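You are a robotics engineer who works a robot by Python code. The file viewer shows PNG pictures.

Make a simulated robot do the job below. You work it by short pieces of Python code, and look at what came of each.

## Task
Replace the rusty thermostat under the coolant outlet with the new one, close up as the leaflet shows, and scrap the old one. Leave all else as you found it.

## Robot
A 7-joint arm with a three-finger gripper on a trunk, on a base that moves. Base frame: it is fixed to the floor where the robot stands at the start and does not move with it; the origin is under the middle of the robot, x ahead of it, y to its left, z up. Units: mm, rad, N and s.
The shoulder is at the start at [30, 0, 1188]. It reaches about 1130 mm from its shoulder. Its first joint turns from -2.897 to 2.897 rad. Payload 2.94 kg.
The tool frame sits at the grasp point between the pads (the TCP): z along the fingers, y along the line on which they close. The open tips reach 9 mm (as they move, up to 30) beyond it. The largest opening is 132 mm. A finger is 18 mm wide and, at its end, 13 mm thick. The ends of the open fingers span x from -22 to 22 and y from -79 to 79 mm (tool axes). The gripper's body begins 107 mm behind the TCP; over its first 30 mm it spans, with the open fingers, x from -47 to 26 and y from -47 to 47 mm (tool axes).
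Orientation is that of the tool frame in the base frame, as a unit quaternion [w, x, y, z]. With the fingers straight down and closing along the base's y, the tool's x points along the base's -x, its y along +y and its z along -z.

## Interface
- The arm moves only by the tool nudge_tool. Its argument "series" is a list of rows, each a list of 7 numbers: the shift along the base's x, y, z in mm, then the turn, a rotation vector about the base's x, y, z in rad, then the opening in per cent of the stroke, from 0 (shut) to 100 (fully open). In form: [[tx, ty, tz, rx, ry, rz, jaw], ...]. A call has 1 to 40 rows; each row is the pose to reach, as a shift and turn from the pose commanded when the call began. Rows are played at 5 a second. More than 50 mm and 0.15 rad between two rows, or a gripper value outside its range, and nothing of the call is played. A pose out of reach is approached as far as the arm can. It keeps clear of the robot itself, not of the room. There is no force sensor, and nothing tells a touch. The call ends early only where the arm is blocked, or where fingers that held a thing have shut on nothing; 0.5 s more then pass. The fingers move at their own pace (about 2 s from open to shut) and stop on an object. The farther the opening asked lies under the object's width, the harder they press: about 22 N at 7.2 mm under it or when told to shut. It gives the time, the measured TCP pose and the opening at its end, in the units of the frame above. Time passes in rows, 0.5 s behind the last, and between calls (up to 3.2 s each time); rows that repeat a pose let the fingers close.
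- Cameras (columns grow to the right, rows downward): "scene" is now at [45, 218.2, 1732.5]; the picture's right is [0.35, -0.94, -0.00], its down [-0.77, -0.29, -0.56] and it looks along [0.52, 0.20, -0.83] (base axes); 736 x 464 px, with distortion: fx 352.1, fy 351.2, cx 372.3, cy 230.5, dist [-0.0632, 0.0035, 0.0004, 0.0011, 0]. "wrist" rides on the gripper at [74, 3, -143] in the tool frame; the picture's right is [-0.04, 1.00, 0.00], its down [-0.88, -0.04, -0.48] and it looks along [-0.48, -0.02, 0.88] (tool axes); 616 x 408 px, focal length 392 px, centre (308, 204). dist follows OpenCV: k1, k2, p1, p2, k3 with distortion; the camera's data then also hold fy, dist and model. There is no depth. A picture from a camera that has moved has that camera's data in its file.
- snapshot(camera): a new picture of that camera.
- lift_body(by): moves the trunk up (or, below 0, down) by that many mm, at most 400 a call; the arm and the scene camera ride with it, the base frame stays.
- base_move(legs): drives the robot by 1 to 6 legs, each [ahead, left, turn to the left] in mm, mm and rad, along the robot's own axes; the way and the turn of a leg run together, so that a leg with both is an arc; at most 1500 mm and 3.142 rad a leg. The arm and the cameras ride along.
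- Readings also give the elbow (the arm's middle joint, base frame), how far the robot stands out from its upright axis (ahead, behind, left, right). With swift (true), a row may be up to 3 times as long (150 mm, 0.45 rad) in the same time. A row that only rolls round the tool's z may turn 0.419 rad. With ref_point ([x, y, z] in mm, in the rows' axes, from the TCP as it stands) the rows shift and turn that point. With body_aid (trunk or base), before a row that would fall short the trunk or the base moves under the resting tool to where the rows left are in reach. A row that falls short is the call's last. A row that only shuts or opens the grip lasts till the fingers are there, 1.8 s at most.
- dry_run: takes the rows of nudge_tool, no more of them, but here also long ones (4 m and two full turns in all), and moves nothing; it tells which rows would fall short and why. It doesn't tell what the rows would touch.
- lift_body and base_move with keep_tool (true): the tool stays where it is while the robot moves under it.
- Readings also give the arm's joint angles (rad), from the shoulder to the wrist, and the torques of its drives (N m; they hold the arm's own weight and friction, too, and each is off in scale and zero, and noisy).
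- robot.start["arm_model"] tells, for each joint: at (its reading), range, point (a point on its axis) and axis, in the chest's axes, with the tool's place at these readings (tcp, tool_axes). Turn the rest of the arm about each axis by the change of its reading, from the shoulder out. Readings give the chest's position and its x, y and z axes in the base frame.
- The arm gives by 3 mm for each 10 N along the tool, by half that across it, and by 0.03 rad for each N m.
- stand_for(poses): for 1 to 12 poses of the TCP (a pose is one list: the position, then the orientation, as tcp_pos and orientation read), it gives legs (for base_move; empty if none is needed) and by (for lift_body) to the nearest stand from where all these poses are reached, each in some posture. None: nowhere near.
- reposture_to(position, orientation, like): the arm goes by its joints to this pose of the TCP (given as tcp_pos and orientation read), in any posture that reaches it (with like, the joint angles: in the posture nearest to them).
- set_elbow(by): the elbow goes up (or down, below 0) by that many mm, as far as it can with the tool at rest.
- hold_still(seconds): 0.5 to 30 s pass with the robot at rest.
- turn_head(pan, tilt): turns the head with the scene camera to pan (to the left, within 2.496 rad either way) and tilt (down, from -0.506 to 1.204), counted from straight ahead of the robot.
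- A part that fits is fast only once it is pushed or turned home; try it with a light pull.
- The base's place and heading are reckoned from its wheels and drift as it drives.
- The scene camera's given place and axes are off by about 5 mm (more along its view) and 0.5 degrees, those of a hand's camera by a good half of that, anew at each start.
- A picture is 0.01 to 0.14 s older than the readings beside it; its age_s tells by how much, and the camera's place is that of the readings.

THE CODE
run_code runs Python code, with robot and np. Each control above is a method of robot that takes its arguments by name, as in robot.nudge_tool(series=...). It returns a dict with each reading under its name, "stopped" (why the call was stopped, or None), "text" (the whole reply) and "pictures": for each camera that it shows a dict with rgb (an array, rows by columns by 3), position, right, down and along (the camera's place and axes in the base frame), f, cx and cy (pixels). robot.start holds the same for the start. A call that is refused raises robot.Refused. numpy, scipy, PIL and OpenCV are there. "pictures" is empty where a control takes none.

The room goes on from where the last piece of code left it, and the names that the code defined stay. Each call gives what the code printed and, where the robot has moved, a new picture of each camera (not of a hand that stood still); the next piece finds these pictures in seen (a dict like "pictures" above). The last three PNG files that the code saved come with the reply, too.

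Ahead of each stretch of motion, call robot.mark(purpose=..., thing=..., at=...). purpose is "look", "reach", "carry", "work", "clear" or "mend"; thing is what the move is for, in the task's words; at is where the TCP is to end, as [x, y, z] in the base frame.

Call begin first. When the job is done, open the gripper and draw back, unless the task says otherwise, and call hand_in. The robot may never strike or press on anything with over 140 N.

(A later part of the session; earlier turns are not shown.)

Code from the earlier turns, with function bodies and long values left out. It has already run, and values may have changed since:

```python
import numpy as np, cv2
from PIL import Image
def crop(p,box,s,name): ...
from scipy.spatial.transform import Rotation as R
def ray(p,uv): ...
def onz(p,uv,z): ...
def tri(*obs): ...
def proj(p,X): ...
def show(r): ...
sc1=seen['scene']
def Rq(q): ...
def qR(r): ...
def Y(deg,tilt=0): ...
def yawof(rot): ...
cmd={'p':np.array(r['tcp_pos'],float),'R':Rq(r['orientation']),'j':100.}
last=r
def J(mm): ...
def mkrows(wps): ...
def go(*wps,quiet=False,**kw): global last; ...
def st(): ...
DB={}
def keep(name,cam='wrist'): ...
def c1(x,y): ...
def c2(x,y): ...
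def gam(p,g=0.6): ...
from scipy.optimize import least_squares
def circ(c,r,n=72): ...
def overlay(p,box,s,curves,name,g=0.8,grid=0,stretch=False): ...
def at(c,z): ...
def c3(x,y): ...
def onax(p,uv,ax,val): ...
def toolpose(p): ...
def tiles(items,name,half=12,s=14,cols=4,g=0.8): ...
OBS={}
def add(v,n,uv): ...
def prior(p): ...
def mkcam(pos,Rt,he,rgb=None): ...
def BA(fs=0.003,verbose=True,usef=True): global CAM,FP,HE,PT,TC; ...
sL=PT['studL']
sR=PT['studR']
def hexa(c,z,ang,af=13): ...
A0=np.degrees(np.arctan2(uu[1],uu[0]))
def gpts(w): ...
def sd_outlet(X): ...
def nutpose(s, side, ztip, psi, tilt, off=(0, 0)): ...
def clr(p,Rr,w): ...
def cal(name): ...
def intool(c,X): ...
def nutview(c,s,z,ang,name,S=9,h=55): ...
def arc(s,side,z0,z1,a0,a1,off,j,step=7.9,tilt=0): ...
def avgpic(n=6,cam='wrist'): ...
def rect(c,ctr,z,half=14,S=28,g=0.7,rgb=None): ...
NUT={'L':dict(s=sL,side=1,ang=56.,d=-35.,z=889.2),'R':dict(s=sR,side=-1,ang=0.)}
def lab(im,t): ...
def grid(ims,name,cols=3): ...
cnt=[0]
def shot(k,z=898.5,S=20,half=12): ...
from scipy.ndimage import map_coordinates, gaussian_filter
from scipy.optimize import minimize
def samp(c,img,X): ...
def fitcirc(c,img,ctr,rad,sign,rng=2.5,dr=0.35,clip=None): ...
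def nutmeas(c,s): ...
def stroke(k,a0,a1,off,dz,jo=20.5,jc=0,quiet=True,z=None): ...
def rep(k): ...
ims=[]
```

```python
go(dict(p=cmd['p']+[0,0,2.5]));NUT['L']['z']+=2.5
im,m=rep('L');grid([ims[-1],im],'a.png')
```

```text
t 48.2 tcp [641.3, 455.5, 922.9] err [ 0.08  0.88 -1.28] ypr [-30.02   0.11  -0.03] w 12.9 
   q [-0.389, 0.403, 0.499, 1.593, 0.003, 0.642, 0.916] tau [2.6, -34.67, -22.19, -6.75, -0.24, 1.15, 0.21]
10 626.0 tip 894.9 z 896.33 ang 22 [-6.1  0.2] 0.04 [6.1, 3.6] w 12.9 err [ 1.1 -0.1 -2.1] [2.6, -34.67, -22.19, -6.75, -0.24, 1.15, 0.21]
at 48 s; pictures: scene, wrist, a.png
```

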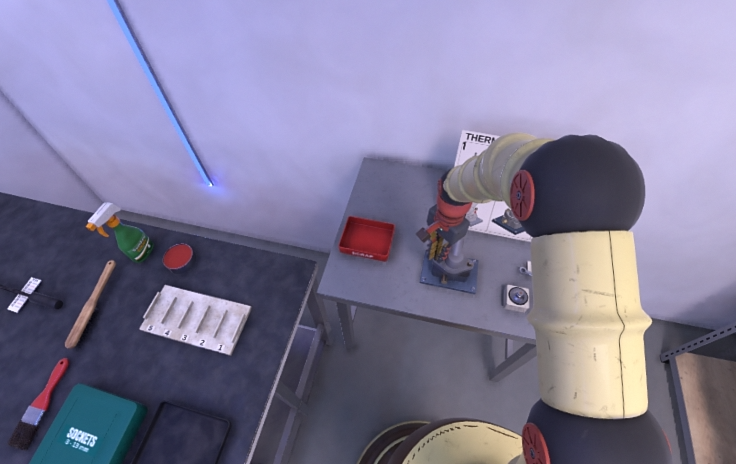

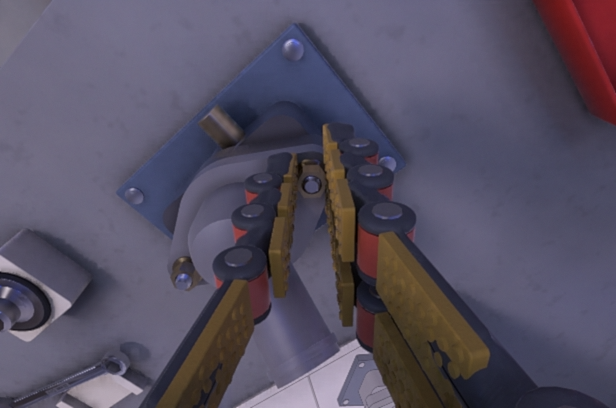

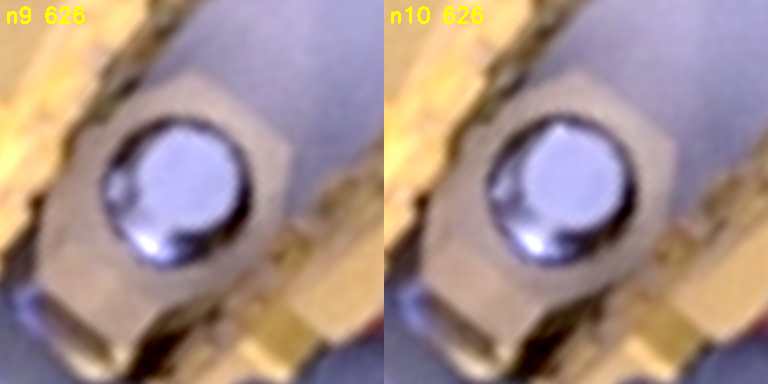

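```python
def zexp(k): return 894.2+1.25*NUT[k]['ang']/360
def unscrew(k,a0,a1,off,n):
    ims=[]
    for i in range(n):
        r=stroke(k,a0,a1,off,1.8,z=zexp(k)-5.5); im,m=rep(k);ims.append(im)
        if r['stopped'] or abs(m['z']-zexp(k))>1.0 or r['gripper_width']<11.5: print('break',zexp(k));break
    grid(ims[-9:],'a.png')
unscrew('L',-98,-38,(-6.5,0),9)
```

```text
11 686.0 tip 892.7 z 896.56 ang 22 [-5.9  0.1] 0.01 [6.1, 3.7] w 13.1 err [ 1.2 -0.6 -1.9] [1.99, -34.06, -22.51, -7.44, -0.52, 0.87, 0.2]
12 746.0 tip 892.9 z 896.85 ang 21 [-6.7  0.3] -0.15 [6.3, 3.8] w 13.1 err [-0.  -0.7 -1.7] [3.71, -34.21, -21.79, -6.8, -0.74, 0.65, 0.28]
13 806.0 tip 893.1 z 896.87 ang 22 [-6.1  0.2] -0.08 [6.2, 3.7] w 13.1 err [-0.  -0.4 -1.7] [2.16, -33.49, -21.37, -6.49, -0.29, 1.1, 0.18]
14 866.0 tip 893.3 z 897.36 ang 21 [-6.3  0.2] -0.1 [6.2, 3.7] w 13.1 err [-0.2 -0.3 -1.9] [2.07, -35.4, -22.75, -6.99, -0.51, 0.89, 0.21]
15 926.0 tip 893.5 z 897.53 ang 22 [-5.7  0.2] -0.07 [6.8, 4.0] w 13.1 err [ 1.1 -0.5 -0.8] [-0.17, -33.83, -22.66, -6.35, 0.26, 1.11, 0.2]
16 986.0 tip 893.7 z 897.65 ang 21 [-6.7  0.2] -0.01 [6.9, 4.0] w 13.1 err [-0.3 -0.1 -1.8] [2.81, -33.19, -22.34, -7.58, -0.26, 0.78, 0.1]
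17 1046.0 tip 893.9 z 897.9 ang 21 [-5.7  0.2] -0.0 [6.9, 4.0] w 13.1 err [ 0.8 -0.2 -1.6] [1.5, -35.67, -22.75, -7.13, -0.23, 0.78, 0.23]
18 1106.0 tip 894.1 z 898.13 ang 22 [-5.3  0.2] -0.01 [6.8, 4.0] w 13.1 err [ 0.5  0.4 -2.2] [1.81, -34.53, -22.6, -7.1, -0.24, 1.02, 0.21]
19 1166.0 tip 894.3 z 898.08 ang 20 [-5.7  0.2] -0.02 [7.1, 4.0] w 13.1 err [ 0.7 -0.6 -2.1] [1.43, -33.4, -23.07, -7.04, 0.03, 0.78, 0.1]
at 78 s; pictures: scene, wrist, a.png
```

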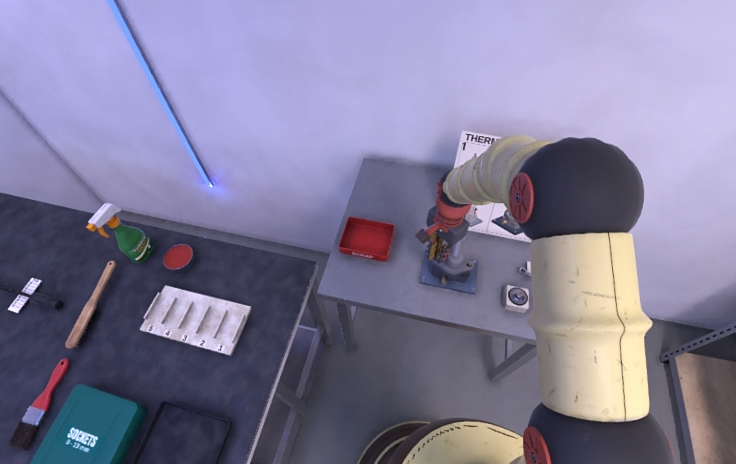

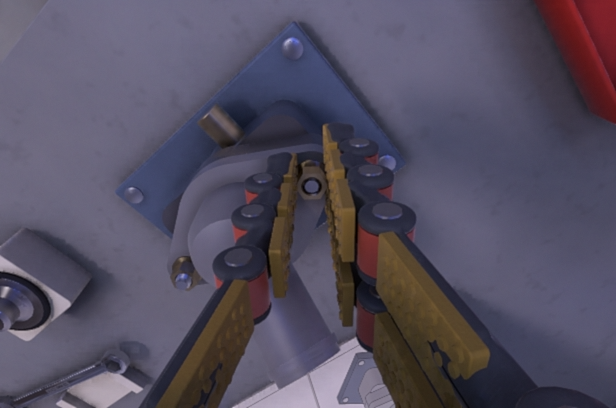

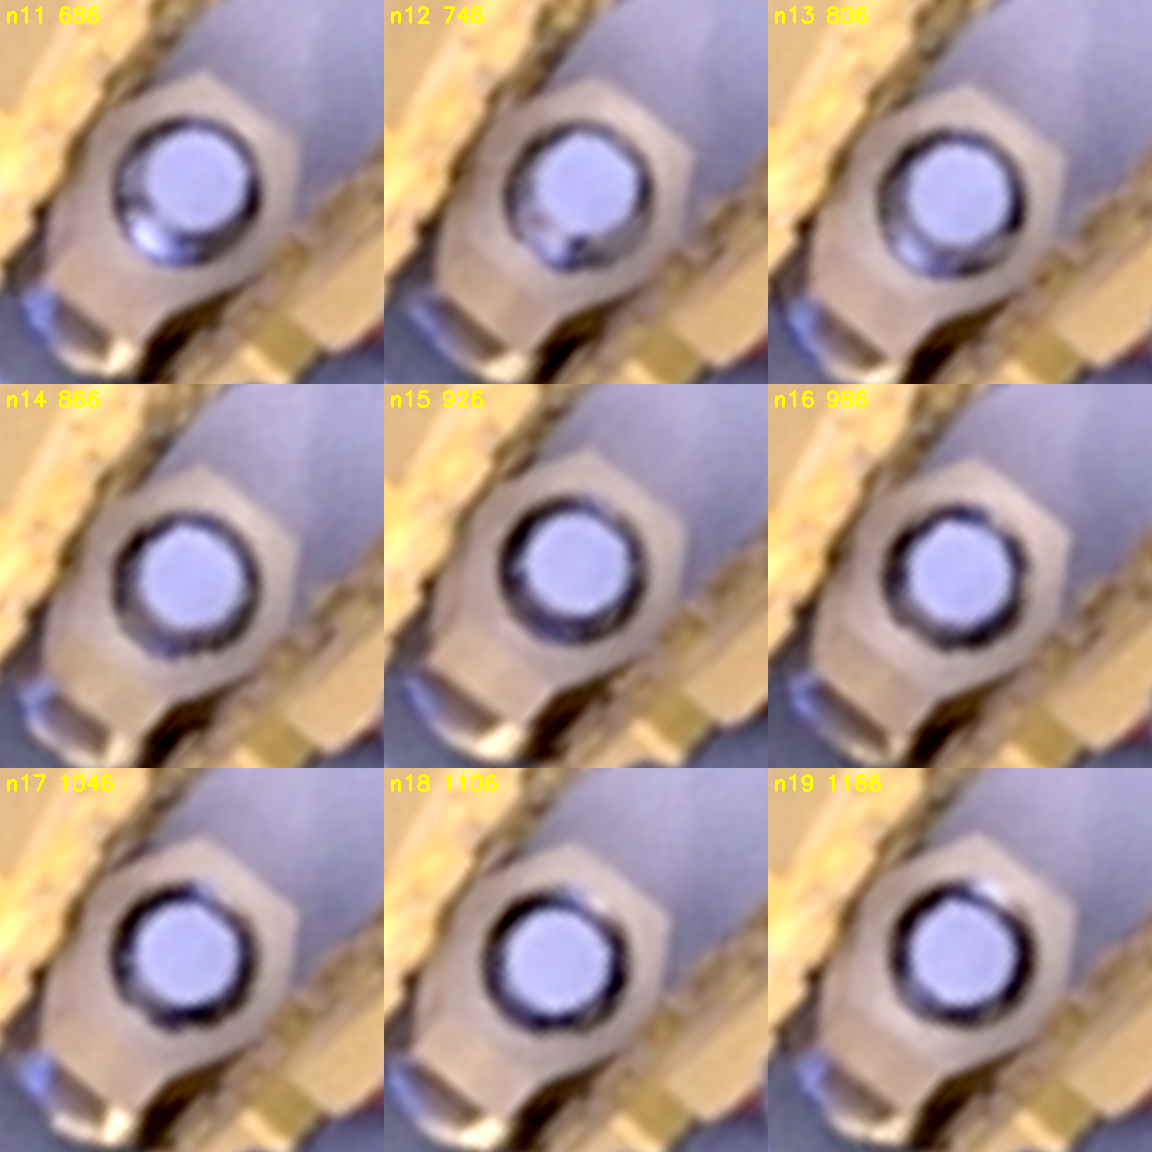

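```python
def findbolts(c):
    out={}
    img=np.asarray(c['rgb'],float);img=img[...,0]/(img[...,2]+10)*100
    for n in ['boltFR','boltFL','boltBR','boltBL']:
        uv=proj(c,PT[n])
        if not(15<uv[0]<600 and 15<uv[1]<392): continue
        X,q=fitcirc(c,img,at(PT[n],828.3),5.9,1,rng=3,dr=0.7)
        out[n]=(proj(c,X),q)
    return out
it=[]
for v in ['w2','w3','w4','w6','w8','n19']:
    for n,(uv,q) in findbolts(CAM[v]).items():
        it.append((CAM[v],uv,'%s %s %.1f'%(v,n[4:],q)))
        if (v,n) in OBS: print(v,n,uv-OBS[(v,n)])
tiles(it,'a.png',half=16,s=6,cols=6)
```

```text
w2 boltFR [-0.59  0.42]
w2 boltFL [ 0.23 -0.05]
w2 boltBR [-0.08  0.42]
w2 boltBL [-0.08  0.41]
w3 boltFR [-0.15  0.16]
w3 boltFL [0.09 0.69]
w3 boltBL [0.05 0.45]
at 78 s; pictures: a.png
```

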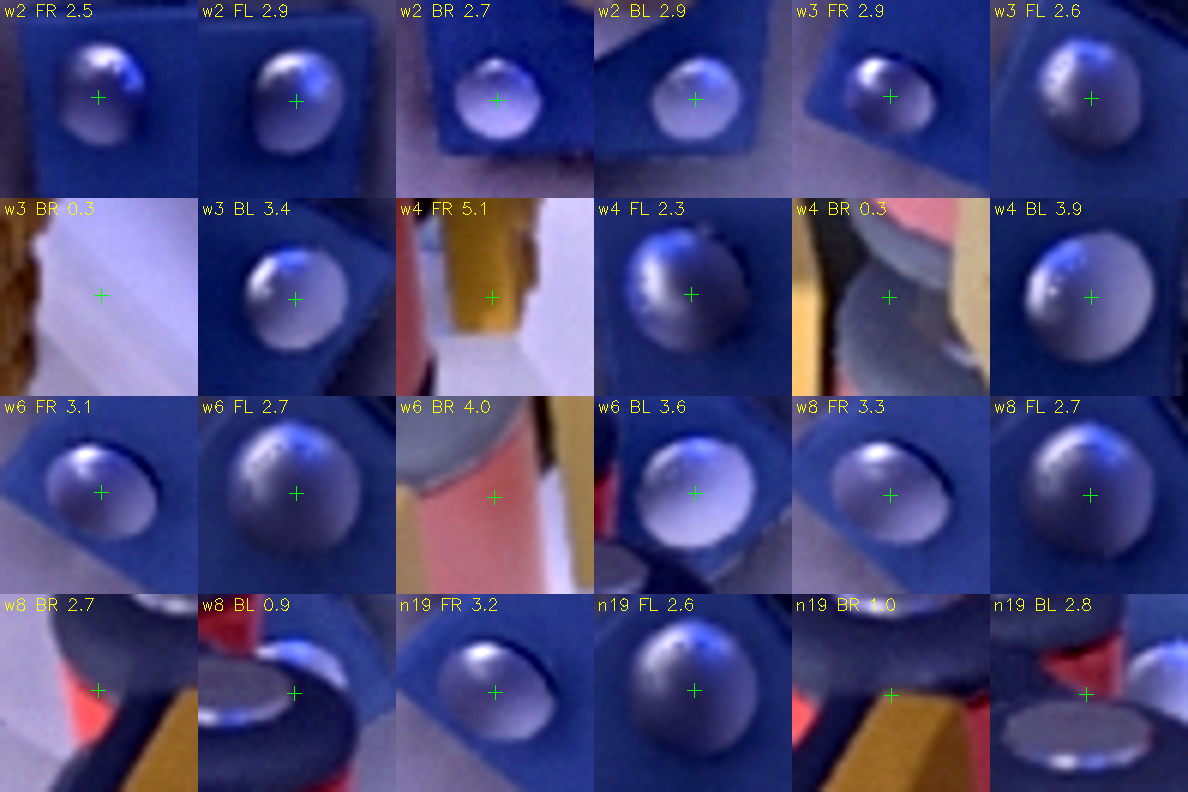

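```python
def findstud(c,s,rng=2.0):
    X,q=fitcirc(c,np.asarray(c['rgb'],float)[...,2],s,3.1,1,rng=rng);return proj(c,X),q
VIS={'w1':'FR FL BR','w2':'FR FL BR BL','w3':'FR FL BL','w4':'FL BL','w5':'FL BL','w7':'FL BL','w6':'FR FL BL','w8':'FR FL'}
for i in range(1,20): VIS['n%d'%i]='FR FL'
it=[]
for v,s_ in VIS.items():
    B=findbolts(CAM[v])
    for b in s_.split(): add(v,'bolt'+b,B['bolt'+b][0])
    if v not in('w1','w2','w3','w4'):
        uv,q=findstud(CAM[v],sL);add(v,'studL',uv)
        if v in('w5','w6','w7','w8','n1'): it.append((CAM[v],uv,v+' L %.1f'%q))
u,v=proj(CAM['w4'],at(sL,894.5)).astype(int);add('w4','studL',(u-55+481/9-.5,v-55+551/9-.5));it.append((CAM['w4'],OBS[('w4','studL')],'w4'))
for v in ['w6','w8','n1','n9','n19']:
    uv,q=findstud(CAM[v],sR,1.2);it.append((CAM[v],uv,v+' R %.1f'%q))
add('w6','th',(22,353.5));it.append((CAM['w6'],OBS[('w6','th')],'th'))
tiles(it,'a.png',half=14,s=10,cols=4)
BA()
print(np.mean([CAM['n%d'%i]['tcp']-DB['n%d'%i]['cmd']['p'] for i in range(1,20)],0))
```

```text
cost 28.50710946747914 409 he [-0.06 -0.51  2.74] [ 0.15 -0.1   0.  ] -0.012967437197974918 [-0.25 -0.13] sd [0.5  0.4  0.93] fp [13.04  9.01  8.18 29.09]
n1 [642.84 453.1  919.4 ] [-0.02  0.2  -0.08] [-0.    0.    0.01] rms 0.07
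n10 [641.81 454.33 921.93] [-0.53 -0.23 -0.1 ] [-0.01  0.01  0.01] rms 0.07
n11 [641.96 454.2  919.96] [-0.44  0.21 -0.14] [-0.    0.01  0.02] rms 0.1
n12 [641.11 454.53 920.06] [-0.07  0.58 -0.45] [ 0.05 -0.   -0.  ] rms 0.14
n13 [641.6  454.24 920.61] [ 0.38  0.01 -0.05] [ 0.   -0.01  0.01] rms 0.06
n14 [641.45 454.42 920.62] [ 0.41  0.05 -0.1 ] [ 0.02 -0.02  0.03] rms 0.16
n15 [641.97 454.16 921.7 ] [-0.32  0.   -0.27] [ 0.02  0.   -0.02] rms 0.1
n16 [641.09 454.65 921.17] [ 0.13  0.09 -0.05] [ 0.   -0.01  0.  ] rms 0.07
n17 [641.89 454.12 921.72] [-0.11 -0.26  0.08] [-0.02  0.01 -0.01] rms 0.08
n18 [642.06 454.09 921.55] [ 0.3  -0.94  0.3 ] [-0.02 -0.    0.  ] rms 0.07
n19 [641.76 454.22 921.62] [-0.2   0.21  0.08] [-0.    0.01  0.01] rms 0.07
n2 [641.29 454.12 918.94] [-0.27 -0.44  0.14] [-0.02  0.01 -0.  ] rms 0.06
n3 [641.53 454.17 919.75] [-0.3  -1.15  0.25] [-0.02  0.02  0.  ] rms 0.11
n4 [641.5  454.44 919.78] [ 0.63 -0.17  0.37] [-0.01 -0.01  0.  ] rms 0.07
n5 [641.86 454.29 920.21] [0.39 0.01 0.1 ] [ 0.01 -0.01 -0.02] rms 0.07
n6 [641.6  454.34 920.51] [0.01 0.2  0.05] [ 0.01  0.01 -0.02] rms 0.08
n7 [641.92 454.27 921.22] [ 0.54 -0.06  0.07] [-0.   -0.01  0.  ] rms 0.05
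n8 [641.73 454.42 921.7 ] [-0.39 -0.4  -0.24] [-0.01 -0.    0.02] rms 0.1
n9 [641.83 454.34 921.92] [-0.41 -0.24 -0.1 ] [-0.02  0.    0.  ] rms 0.1
w1 [ 575.88  258.43 1145.3 ] [ 0.21  0.6  -0.18] [ 0.05 -0.02 -0.03] rms 0.28
w2 [ 642.05  383.2  1000.67] [-0.54 -0.36  0.3 ] [-0.02 -0.   -0.03] rms 0.2
w3 [646.68 457.05 964.7 ] [0.07 0.64 0.59] [-0.01  0.02  0.01] rms 0.19
w4 [644.87 456.95 917.92] [ 0.76  0.49 -0.03] [ 0.04 -0.04 -0.03] rms 0.3
w5 [645.7  456.87 917.31] [-0.01  0.53 -0.44] [ 0.    0.   -0.03] rms 0.21
w6 [642.12 454.58 917.44] [-0.15  0.19 -0.17] [-0.    0.    0.06] rms 0.17
w7 [644.5  457.1  918.07] [-0.1  -0.03  0.13] [-0.01  0.02  0.  ] rms 0.18
w8 [641.34 454.09 918.25] [ 0.14 -0.05 -0.02] [-0.01 -0.01  0.  ] rms 0.04
boltBL [687.65 482.7  830.74] [0.38 0.28 1.06]
boltBR [706.73 343.37 830.78] [0.59 0.6  1.06]
boltFL [598.46 470.35 830.82] [0.3  0.26 1.05]
boltFR [617.43 330.9  830.78] [0.42 0.58 1.05]
cornBL [695.79 492.92 828.68] [0.5  0.39 1.2 ]
cornBR [717.29 335.27 828.67] [0.66 0.63 1.2 ]
cornFL [587.89 477.99 828.7 ] [0.39 0.37 1.19]
cornFR [609.19 320.73 828.64] [0.51 0.63 1.19]
leafL [809.95 473.52 821.56] [1.31 0.52 1.94]
studL [646.42 451.76 899.87] [0.3  0.23 0.92]
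studR [658.42 362.42 899.86] [0.46 0.46 0.94]
th [628.12 211.64 872.02] [0.61 0.83 1.15]
[[0.5, 0.1], [0.5, 0.2], [-0.7, -0.2], [-0.7, 0.1], [-0.8, 0.4], [-0.8, -0.1], [0.3, 0.2], [0.5, -0.1], [-0.1, -0.0]]
[ 0.53 -0.34 -0.95]
at 78 s; pictures: a.png
```

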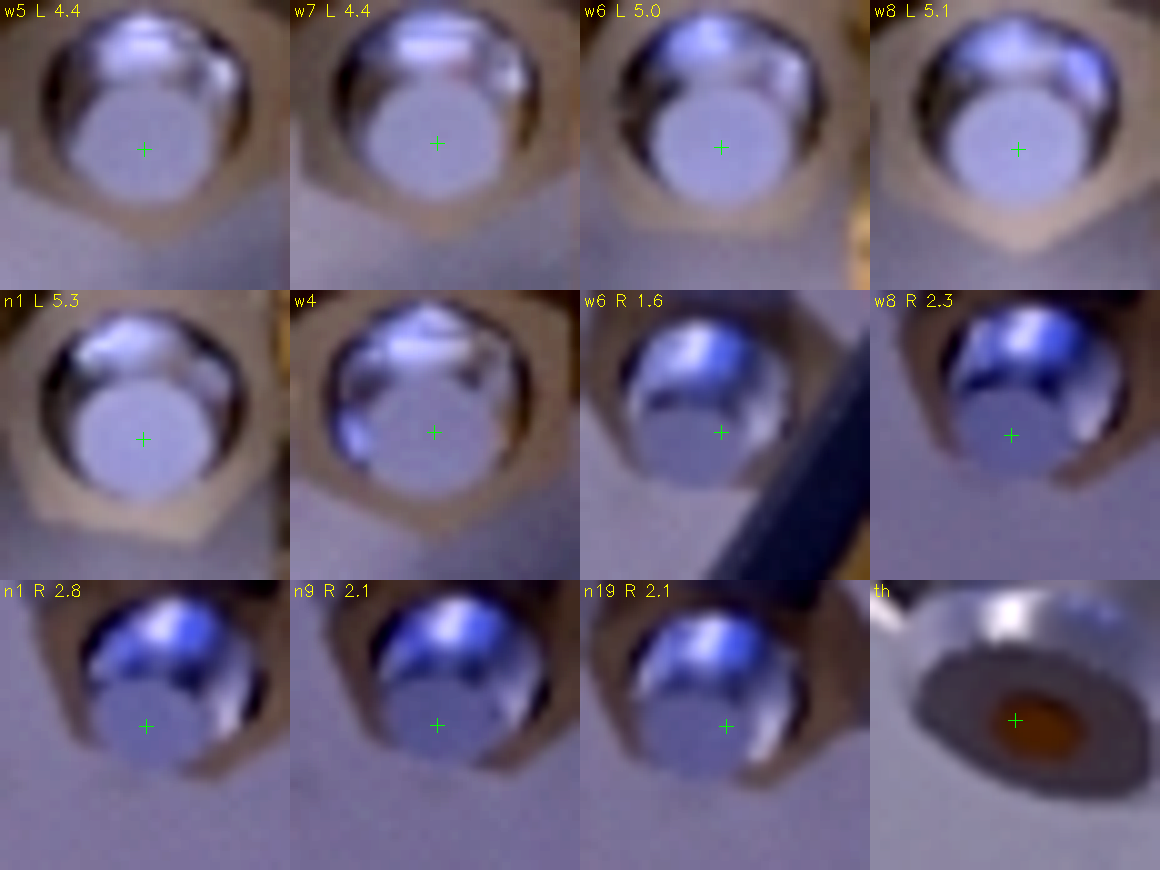

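```python
OBS[('w6','th')]+=[2.1,0.8]
for (cc,uv,l),d in zip(it[7:10],[(0.5,-.2),(0.2,-.3),(0.1,-.3)]): add(l.split()[0],'studR',uv+d)
BA(verbose=False);print(HE,{k:v.round(1) for k,v in PT.items()})
def refine(name,bolts,extra=()):
    p=DB[name];a,b=prior(p);c=mkcam(a,b,HE,p['rgb']);B=findbolts(c)
    ob=[(PT['bolt'+n],B['bolt'+n][0]) for n in bolts.split()]+list(extra)
    def res(d):
        c=mkcam(a+d[:3],R.from_rotvec(d[3:])*b,HE)
        return np.concatenate([d/[.6,.6,.6,.001,.001,.001]]+[(proj(c,X)-uv)/.3 for X,uv in ob])
    s=least_squares(res,np.zeros(6),x_scale='jac',loss='soft_l1',f_scale=2);d=s.x
    CAM[name]=mkcam(a+d[:3],R.from_rotvec(d[3:])*b,HE,p['rgb']);CAM[name]['cost']=s.cost;return CAM[name]
def nutz(c,s,zg):
    rgb=np.asarray(c['rgb'],float)
    ho,q=fitcirc(c,rgb[...,0]-0.6*rgb[...,2],at(s,zg),4.6,-1,rng=1.8)
    e=ho-c['position'];t=np.hypot(e[0],e[1])/-e[2];e=e*[1,1,0]/np.hypot(e[0],e[1])
    return round(float(zg+(ho-at(s,zg))@e/t),2),round(float(np.cross(e,ho-at(s,zg))[2]),2),round(float(q),1)
for n in ['w8','n3','n9','n14','n19']:
    c=refine(n,'FR FL');print(n,nutz(c,PT['studL'],898),c['cost'])
```

```text
[-0.14 -0.55  2.78  0.   -0.    0.   -0.   -0.22 -0.08] {'boltBL': array([687.6, 482.7, 830.7]), 'boltBR': array([706.8, 343.4, 830.8]), 'boltFL': array([598.4, 470.4, 830.8]), 'boltFR': array([617.4, 331. , 830.8]), 'cornBL': array([695.8, 493. , 828.7]), 'cornBR': array([717.4, 335.3, 828.7]), 'cornFL': array([587.9, 478. , 828.7]), 'cornFR': array([609.3, 320.8, 828.6]), 'leafL': array([809.9, 473.6, 821.6]), 'studL': array([646.4, 451.8, 900. ]), 'studR': array([658.6, 362.4, 900. ]), 'th': array([628.6, 211.5, 871.6])}
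w8 (895.82, 0.07, 3.7) 0.04362549827352158
n3 (896.47, 0.0, 3.6) 1.924941297207198
n9 (898.15, 0.07, 3.4) 0.33004862354077513
n14 (898.72, 0.04, 3.7) 0.9932995073812281
n19 (899.41, -0.07, 4.1) 0.28440256377439255
at 78 s; pictures: none, as the robot has not moved
```

```python
sL=PT['studL'].copy();sR=PT['studR'].copy();C=(sL+sR)/2
NUT['L']['s']=sL;NUT['R']['s']=sR
vv=(sL-sR)*[1,1,0];vv/=np.linalg.norm(vv);uu=np.array([vv[1],-vv[0],0]);A0=np.degrees(np.arctan2(uu[1],uu[0]))
def zexp(k): return 895.6+1.25*NUT[k]['ang']/360
def rep(k,bolts):
    cnt[0]+=1;n='n%d'%cnt[0];cal(n);c=refine(n,bolts);s=NUT[k]['s']
    z,lat,q=nutz(c,s,zexp(k))
    im=lab(rect(c,s,zexp(k),half=12,S=16),'%s %d'%(n,NUT[k]['ang']))
    print(cnt[0],NUT[k]['ang'],'z',z,'dz %.2f'%(z-zexp(k)),lat,q,intool(c,at(s,z)).round(1),'w',last['gripper_width'],'err',(c['tcp']-cmd['p']).round(1),last['joint torques'])
    return im,dict(z=z,ez=(c['tcp']-cmd['p'])[2])
def unscrew(k,a0,a1,off,n,bolts):
    ims=[]
    for i in range(n):
        r=stroke(k,a0,a1,off,1.8,z=zexp(k)-6.5); im,m=rep(k,bolts);ims.append(im)
        if r['stopped'] or abs(m['z']-zexp(k))>0.95 or r['gripper_width']<11.5: print('break',zexp(k));break
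    grid(ims[-6:],'a.png')
unscrew('L',-98,-38,(-6.3,0),12,'FR FL')
```

```text
20 1226.0 z 899.89 dz 0.03 -0.1 4.0 [-5.9  0.2 22.1] w 13.1 err [ 0.2 -0.4 -2.3] [2.14, -35.22, -23.56, -7.51, -0.47, 0.85, 0.14]
21 1286.0 z 899.86 dz -0.21 0.21 4.0 [-6.4 -0.  23.2] w 13.1 err [-0.2  0.1 -1.5] [3.83, -33.85, -22.65, -7.26, -0.88, 0.77, 0.23]
22 1346.0 z 900.6 dz 0.33 -0.06 4.0 [-5.2  0.2 22.7] w 13.1 err [ 0.7 -0.7 -1.4] [1.02, -32.92, -22.26, -6.38, -0.15, 0.97, 0.29]
23 1406.0 z 900.56 dz 0.08 -0.03 3.9 [-5.5  0.2 22.4] w 13.1 err [ 0.4 -0.5 -2. ] [-0.4, -34.8, -22.35, -6.15, 0.4, 1.39, 0.18]
24 1466.0 z 900.85 dz 0.16 -0.21 4.1 [-5.7  0.4 22.7] w 13.1 err [ 0.2 -0.6 -1.6] [0.28, -33.49, -22.08, -6.13, 0.01, 1.34, 0.13]
25 1526.0 z 900.87 dz -0.03 -0.16 4.0 [-6.   0.3 22.2] w 13.1 err [-0.1 -0.4 -2.2] [1.56, -33.17, -21.19, -6.88, -0.21, 1.08, 0.2]
26 1586.0 z 900.95 dz -0.16 -0.08 3.9 [-5.1  0.3 22.3] w 13.1 err [ 0.8 -0.9 -2.2] [1.82, -34.74, -22.88, -6.25, -0.15, 1.33, 0.22]
27 1646.0 z 901.28 dz -0.04 0.23 3.9 [-5.   0.1 23.3] w 13.1 err [ 0.9 -0.7 -1.2] [-0.33, -32.59, -21.91, -6.59, 0.23, 1.2, 0.23]
28 1706.0 z 901.24 dz -0.28 0.02 4.0 [-5.   0.3 22.2] w 13.1 err [ 0.8 -0.9 -2.5] [0.33, -34.11, -22.63, -6.78, 0.33, 1.69, 0.17]
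29 1766.0 z 901.66 dz -0.07 -0.08 4.0 [-5.2  0.3 21.9] w 13.1 err [ 0.6 -0.8 -2.6] [0.29, -35.0, -21.87, -5.93, 0.07, 1.72, 0.2]
30 1826.0 z 902.06 dz 0.12 -0.21 3.8 [-5.6  0.5 24.4] w 13.1 err [ 0.4 -0.8  0.2] [1.04, -31.77, -21.0, -6.7, -0.13, 0.49, 0.18]
31 1886.0 z 902.84 dz 0.69 -0.17 3.8 [-5.6  0.4 24.3] w 13.1 err [ 0.3 -0.7  0.6] [1.37, -32.18, -21.9, -7.57, 0.0, 0.15, 0.19]
at 119 s; pictures: scene, wrist, a.png
```

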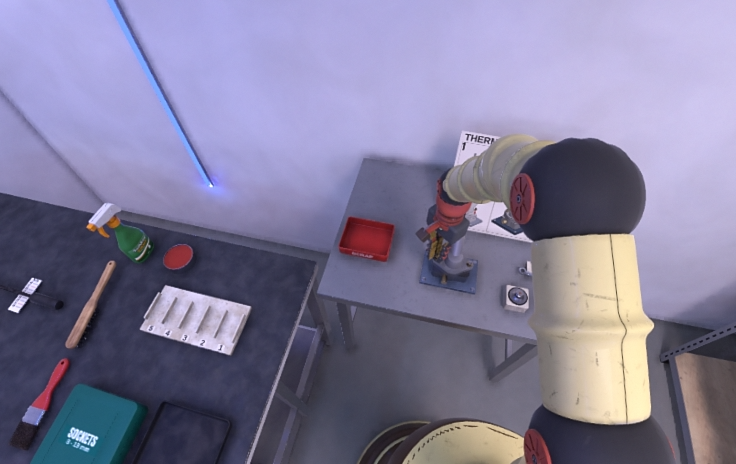

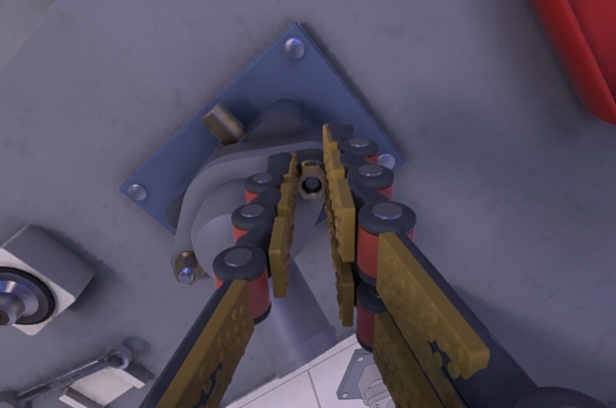

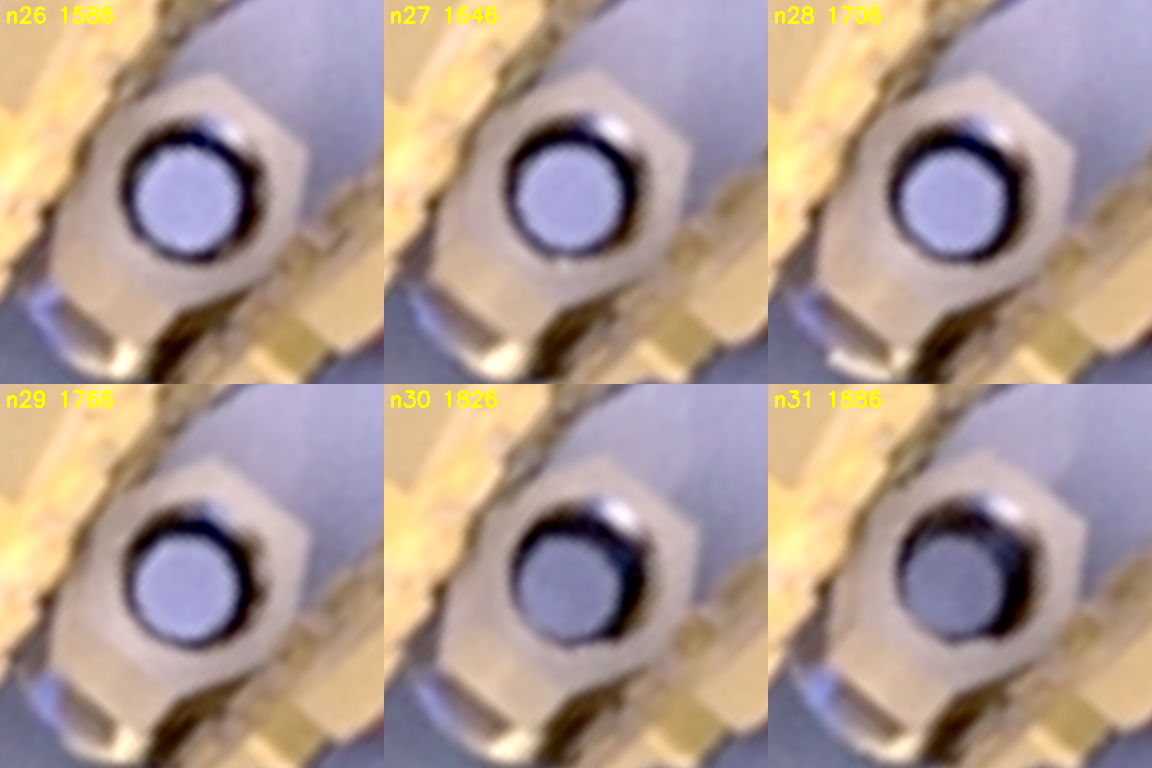

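```python
def poly(names,z): return np.array([at(PT[n],z) for n in names])
cn=['cornFR','cornFL','cornBL','cornBR','cornFR']
overlay(CAM['w3'],(200,15,410,135),6,[poly(cn,828.7),poly(cn,818.7)],'b.png',stretch=True)
for n,uv,z in [('tabFL',(318,292),818.7),('tabFR',(591,349),818.7),('tabBL',(364,157),818.7),('trayFL',(338,246),850),('trayFR',(388,254),850),('trayBR',(395.5,224),850),('trayBL',(349,216),850)]: print(n,onz(sc1,uv,z))
print(onz(CAM['w3'],(103,0),818.7),onz(CAM['w3'],(10,385),818.7),onz(CAM['w2'],(570,92),850))
parkL=np.array([600.,530,0])
p,Rr=nutpose(parkL,1,818.7+6+14,A0-38,0,(-5.6,0))
robot.mark(purpose='carry',thing='left nut of the coolant outlet',at=(p-[0,0,14]).tolist())
p0=cmd['p'].copy()
go(dict(p=p0+[0,0,6],v=3),dict(p=p0+[0,0,18],v=6))
c=cal('liftL');nutview(c,sL,910,None,'a.png',S=7);
```

```text
tabFL [450.19 739.78 818.7 ]
tabFR [555.35   3.86 818.7 ]
tabBL [994.  818.  818.7]
trayFL [592.86 739.16 850.  ]
trayFR [620.01 592.75 850.  ]
trayBR [728.68 607.06 850.  ]
trayBL [705.63 752.21 850.  ]
[497.15 433.28 818.7 ] [558.54   5.79 818.7 ] [614.66 571.11 850.  ]
t 120.0 tcp [641.8, 454.0, 944.5] err [ 0.89 -0.95 -0.04] ypr [-30.13  -0.11   0.03] w 13.1 
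   q [-0.391, 0.356, 0.525, 1.578, -0.002, 0.677, 0.922] tau [1.8, -31.36, -22.01, -8.88, -0.18, -0.08, 0.08]
at 120 s; pictures: scene, wrist, b.png, a.png
```

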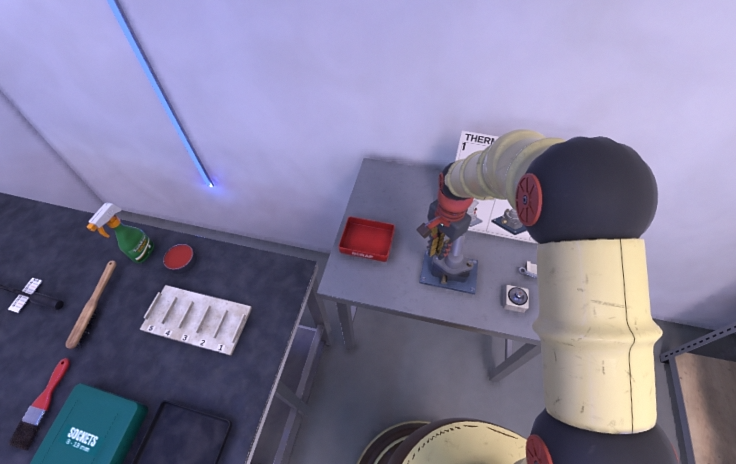

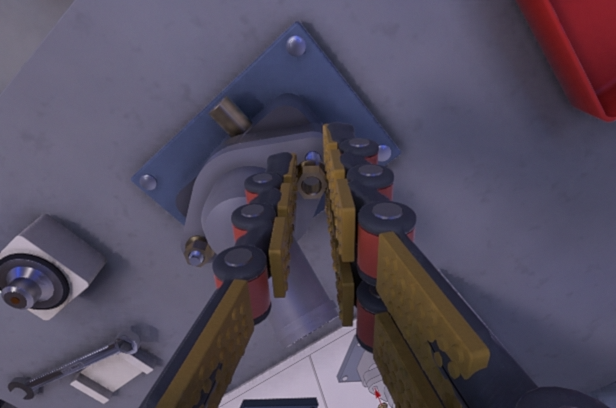

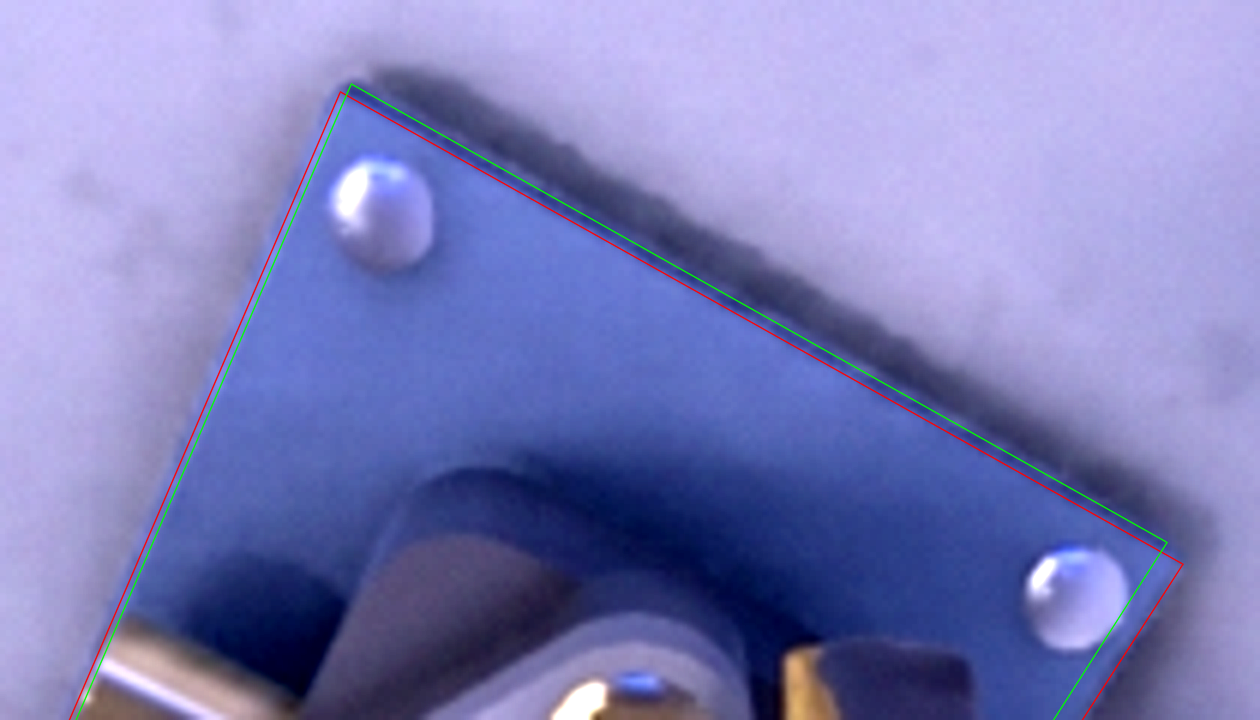

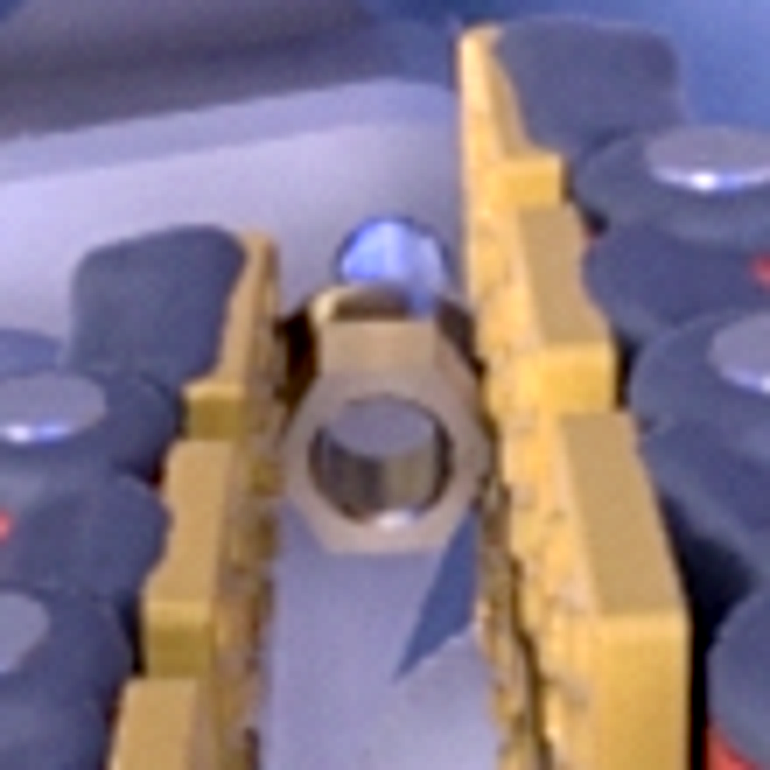

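```python
parkL=np.array([580.,528,0])
p,Rr=nutpose(parkL,1,824.0,A0-38,0,(-5.6,0))
robot.mark(purpose='carry',thing='left nut of the coolant outlet',at=p.tolist())
p0=cmd['p'].copy()
go(dict(p=p0*0.6+at(p,p0[2])*0.4),dict(p=at(p0*0.15+p*0.85,p[2]+62)),dict(p=p+[0,0,28]),dict(p=p+[0,0,8]),dict(p=p,v=4))
c=cal('setL');nutview(c,at(parkL,830),829.7,A0+52,'a.png',S=7);
```

```text
t 122.0 tcp [574.2, 529.1, 852.7] err [-0.96 -1.72 -0.6 ] ypr [-30.13  -0.11   0.03] w 13.1 
   q [-0.564, 0.442, 0.613, 1.581, -0.002, 0.499, 1.096] tau [1.96, -33.34, -21.51, -6.41, -0.07, -0.17, 0.19]
at 122 s; pictures: scene, wrist, a.png
```

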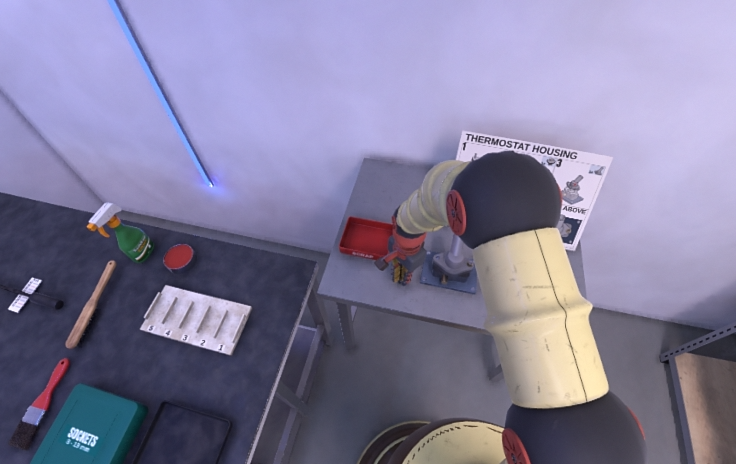

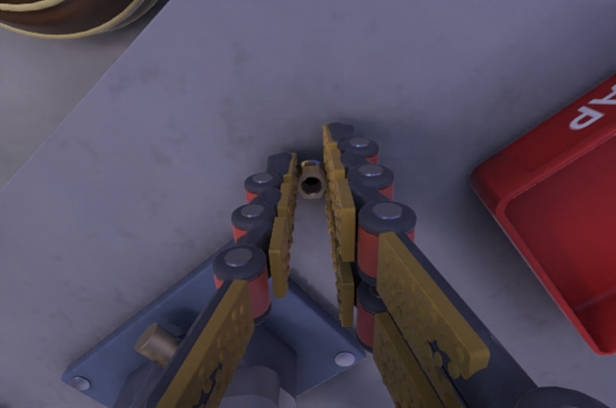

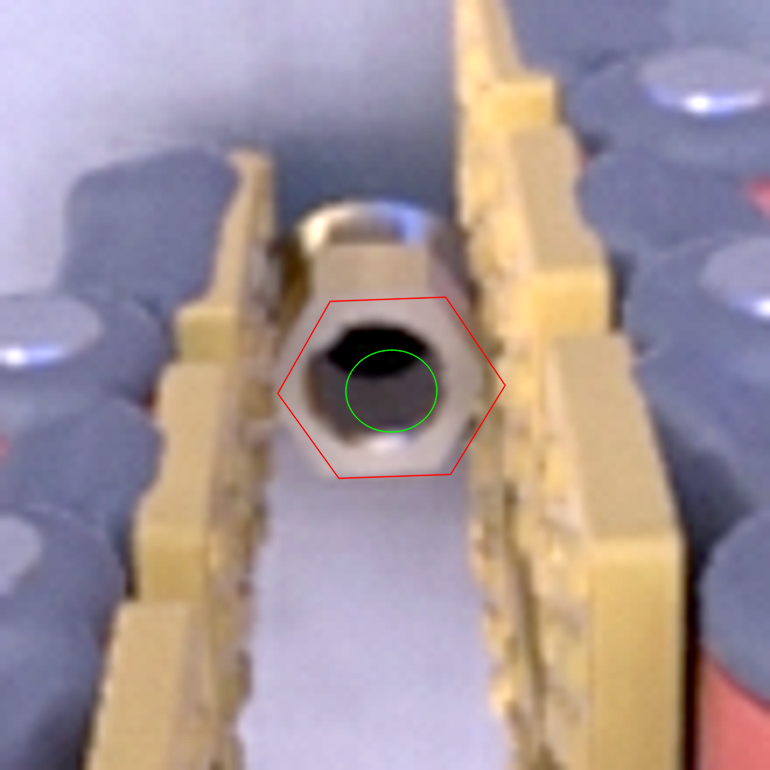

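```python
go(dict(p=cmd['p']-[0,0,0.8]),dict(j=J(21)))
c=cal('setL2');nutview(c,at(parkL,830),829.7,A0+52,'a.png',S=7)
p,Rr=nutpose(sR,-1,889.3,A0-120,0,(6.0,0))
robot.mark(purpose='reach',thing='right nut of the coolant outlet',at=p.tolist())
p0=cmd['p'].copy()
go(dict(p=p0+[0,0,20],v=20),dict(p=[578,510,915],R=Y(-45)),dict(p=[585,440,950],R=Y(-70)),dict(p=[612,375,955],R=Y(-93)),dict(p=p+[0,0,25],R=Rr))
c=cal('preR');c=refine('preR','BR BL');print(c['cost'],c['tcp']-cmd['p']);nutview(c,sR,895.6,A0+90,'b.png',S=7);
```

```text
t 122.8 tcp [573.9, 529.3, 851.6] err [-1.26 -1.52 -0.9 ] ypr [-30.13  -0.14  -0.08] w 21.1 
   q [-0.565, 0.443, 0.613, 1.58, -0.003, 0.499, 1.098] tau [1.74, -33.05, -21.06, -6.03, -0.28, -0.13, 0.22]
t 125.9 tcp [656.6, 355.8, 943.0] err [ 0.23 -1.05 -0.6 ] ypr [-112.33   -0.13    0.19] w 21.1 
   q [-0.218, 0.321, 0.546, 1.611, -0.005, 0.658, 2.187] tau [1.52, -31.35, -21.42, -7.56, -0.27, -0.15, 0.14]
Traceback (most recent call last):
  File "code32", line 8, in <module>
    c=cal('preR');c=refine('preR','BR BL');print(c['cost'],c['tcp']-cmd['p']);nutview(c,sR,895.6,A0+90,'b.png',S=7);
                    ~~~~~~^^^^^^^^^^^^^^^^
  File "code28", line 7, in refine
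    ob=[(PT['bolt'+n],B['bolt'+n][0]) for n in bolts.split()]+list(extra)
                      ~^^^^^^^^^^
KeyError: 'boltBL'
at 126 s; pictures: scene, wrist, a.png
```

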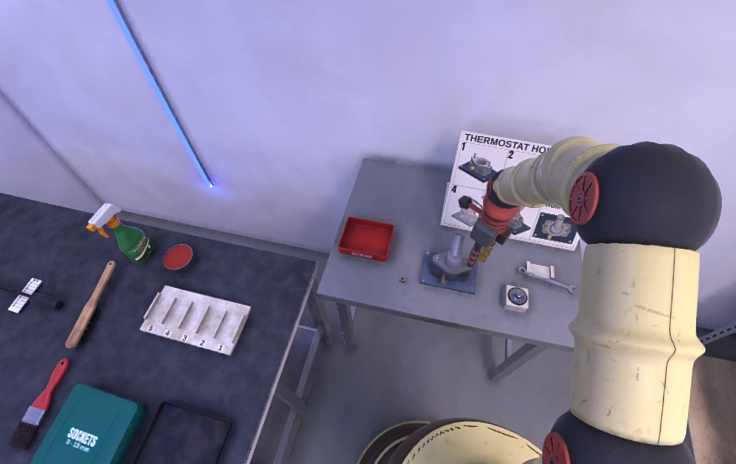

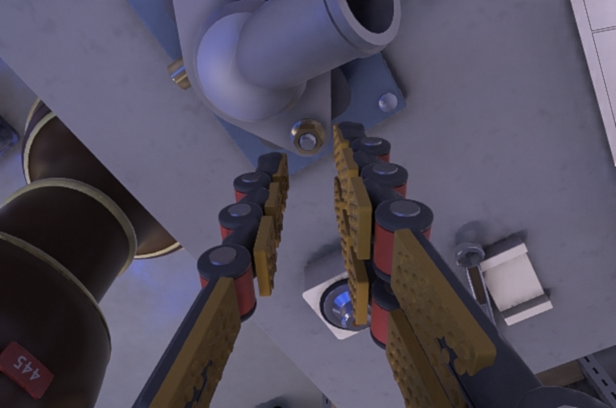

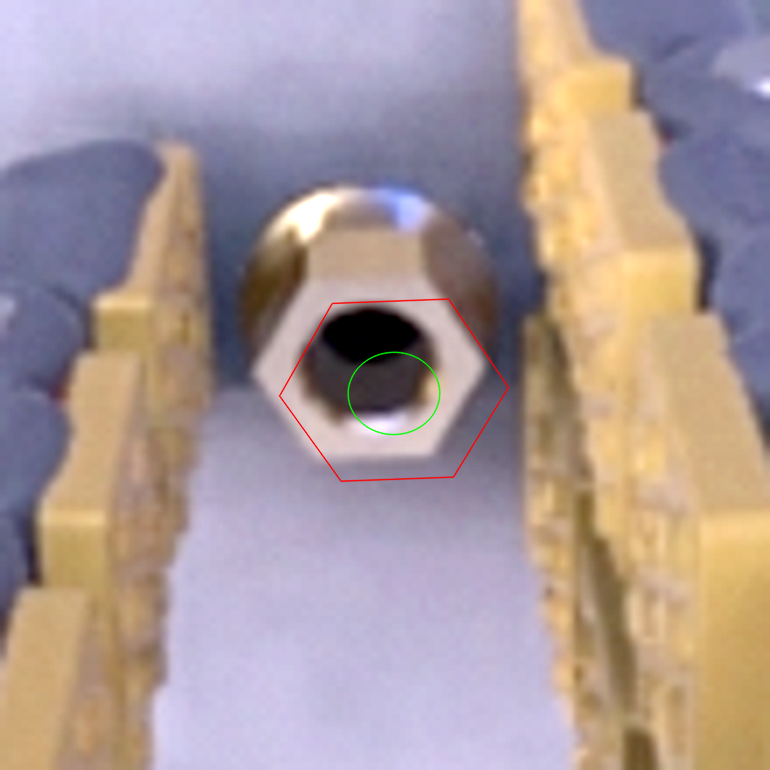

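```python
c=refine('preR','BR');print(c['cost'],c['tcp']-cmd['p'],intool(c,at(sR,895.6)),nutz(c,sR,895.6));nutview(c,sR,895.6,A0+90,'b.png',S=7)
go(dict(p=p,v=10))
NUT['R'].update(z=889.3,d=-120,ang=0)
W=arc(sR,-1,889.3,889.5,-120,-82,(6,0),0)
robot.mark(purpose='work',thing='right nut of the coolant outlet',at=W[-1]['p'].tolist())
i0,_=rep('R','BR')
go(dict(j=0),*W);NUT['R'].update(z=889.5,d=-82,ang=38)
i1,_=rep('R','BR');grid([i0,i1],'a.png')
```

```text
0.17841963235413072 [ 0.05 -1.91 -0.1 ] [ 7.84 -0.94 47.88] (896.57, -0.17, 2.8)
t 126.9 tcp [655.7, 356.4, 916.5] err [-0.67 -0.45 -2.1 ] ypr [-112.02   -0.16    0.03] w 21.1 
   q [-0.218, 0.374, 0.529, 1.627, -0.007, 0.607, 2.187] tau [1.61, -32.42, -21.8, -7.74, -0.24, -0.19, 0.22]
32 0 z 896.0 dz 0.40 0.02 3.8 [ 8.1  0.2 21.5] w 21.1 err [-1.  -1.7 -1. ] [1.61, -32.42, -21.8, -7.74, -0.24, -0.19, 0.22]
t 128.9 tcp [659.9, 355.9, 917.9] err [-0.37 -0.74 -0.9 ] ypr [-74.22  -0.02   0.16] w 12.8 
   q [-0.215, 0.377, 0.531, 1.616, 0.0, 0.609, 1.513] tau [2.93, -32.93, -21.45, -6.25, -0.57, 0.9, 0.26]
33 38 z 896.08 dz 0.35 1.33 1.2 [ 8.4 -3.9 22.1] w 12.8 err [ 4.4 -1.2 -0.6] [2.93, -32.93, -21.45, -6.25, -0.57, 0.9, 0.26]
at 129 s; pictures: scene, wrist, b.png, a.png
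```

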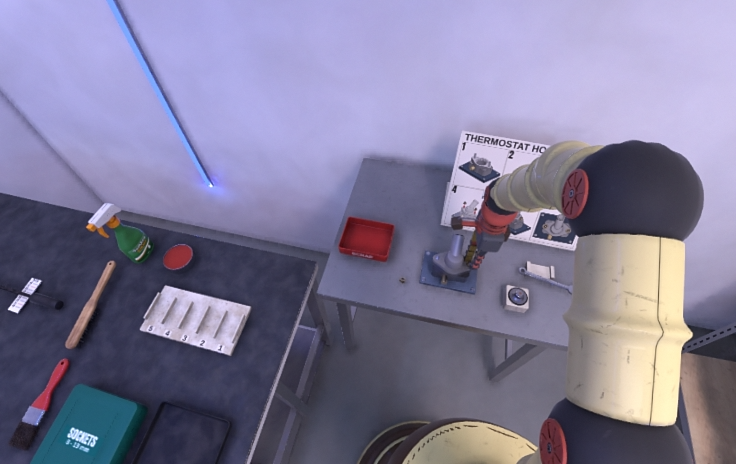

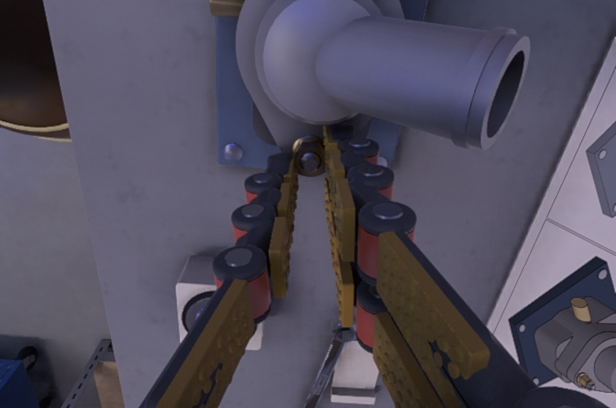

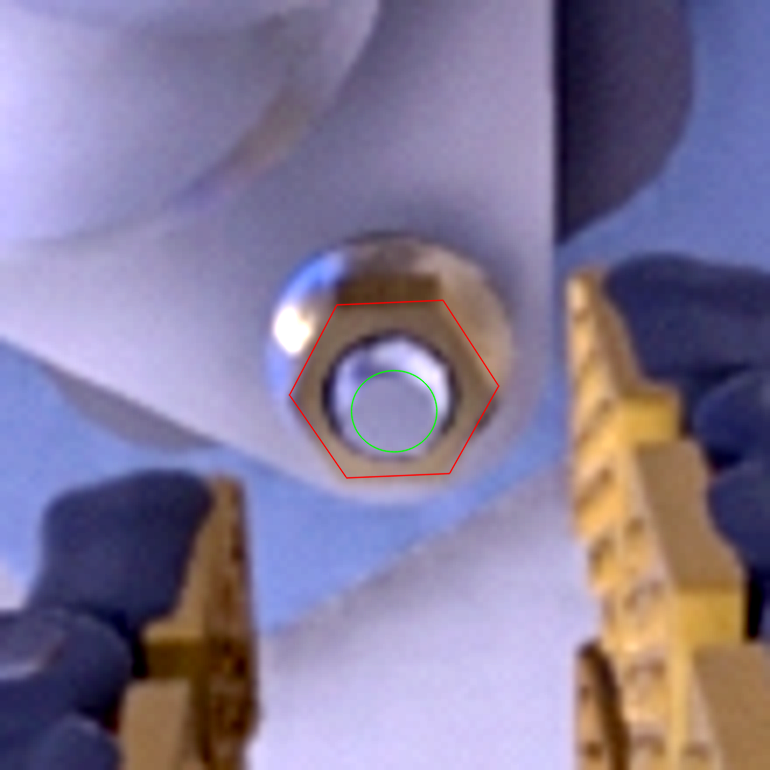

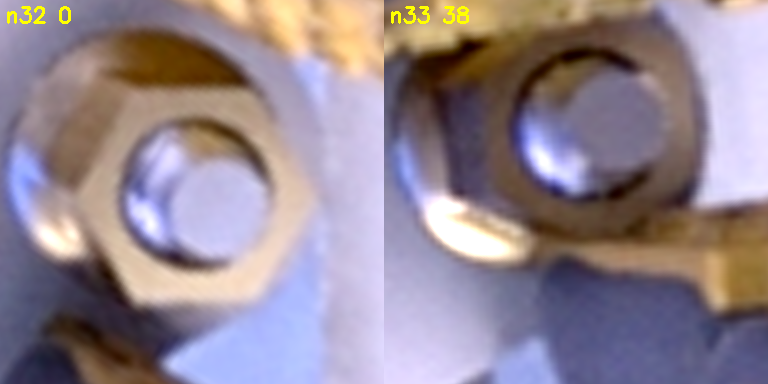

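```python
c=refine('n33','FR');print(c['cost'],c['tcp']-cmd['p'],intool(c,at(sR,895.6)),nutz(c,sR,895.6))
def strokes(k,a0,a1,off,n,bias=0.,depth=6.0,jo=20.5,jc=0,corr=(0,0,0)):
    N=NUT[k];s=N['s']+corr;W=[]
    for i in range(n):
        z=zexp(k)-depth+corr[2];dz=(a1-a0)/360*1.25+bias
        W+=[dict(j=J(jo))]+arc(s,N['side'],N['z'],z,N['d'],a0,off,J(jo),step=20)+[dict(j=J(jc))]+arc(s,N['side'],z,z+dz,a0,a1,off,J(jc),step=15)
        N['z']=z+dz;N['d']=a1;N['ang']+=a1-a0
    return go(*W,swift=True,quiet=True)
corrR=np.array([0.6,1.4,0.5])
ims=[]
for n in (1,3,4):
    r=strokes('R',-142,-82,(6,0),n,corr=corrR);im,m=rep('R','FR');ims.append(im)
    if r['stopped'] or abs(m['z']-zexp('R'))>0.95: break
grid(ims,'a.png')
```

```text
0.07472691081982052 [-0.03 -1.07 -1.  ] [ 7.04  0.26 22.19] (894.91, -0.1, 2.3)
34 98 z 896.44 dz 0.50 -0.2 2.4 [ 6.   0.3 23.2] w 13.2 err [-0.9 -1.5 -0.1] [2.65, -31.21, -21.11, -7.71, -0.51, -0.48, 0.23]
35 278 z 896.88 dz 0.31 -0.06 2.7 [ 6.1  0.1 23. ] w 13.2 err [-0.6 -1.3 -0.5] [0.18, -32.89, -22.75, -8.28, 0.06, -0.2, 0.23]
36 518 z 897.21 dz -0.19 -0.17 2.8 [ 4.9  0.4 23.5] w 13.2 err [-1.2 -0.4 -0.5] [4.08, -31.61, -22.24, -9.01, -1.1, -0.76, 0.29]
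at 153 s; pictures: scene, wrist, a.png
```

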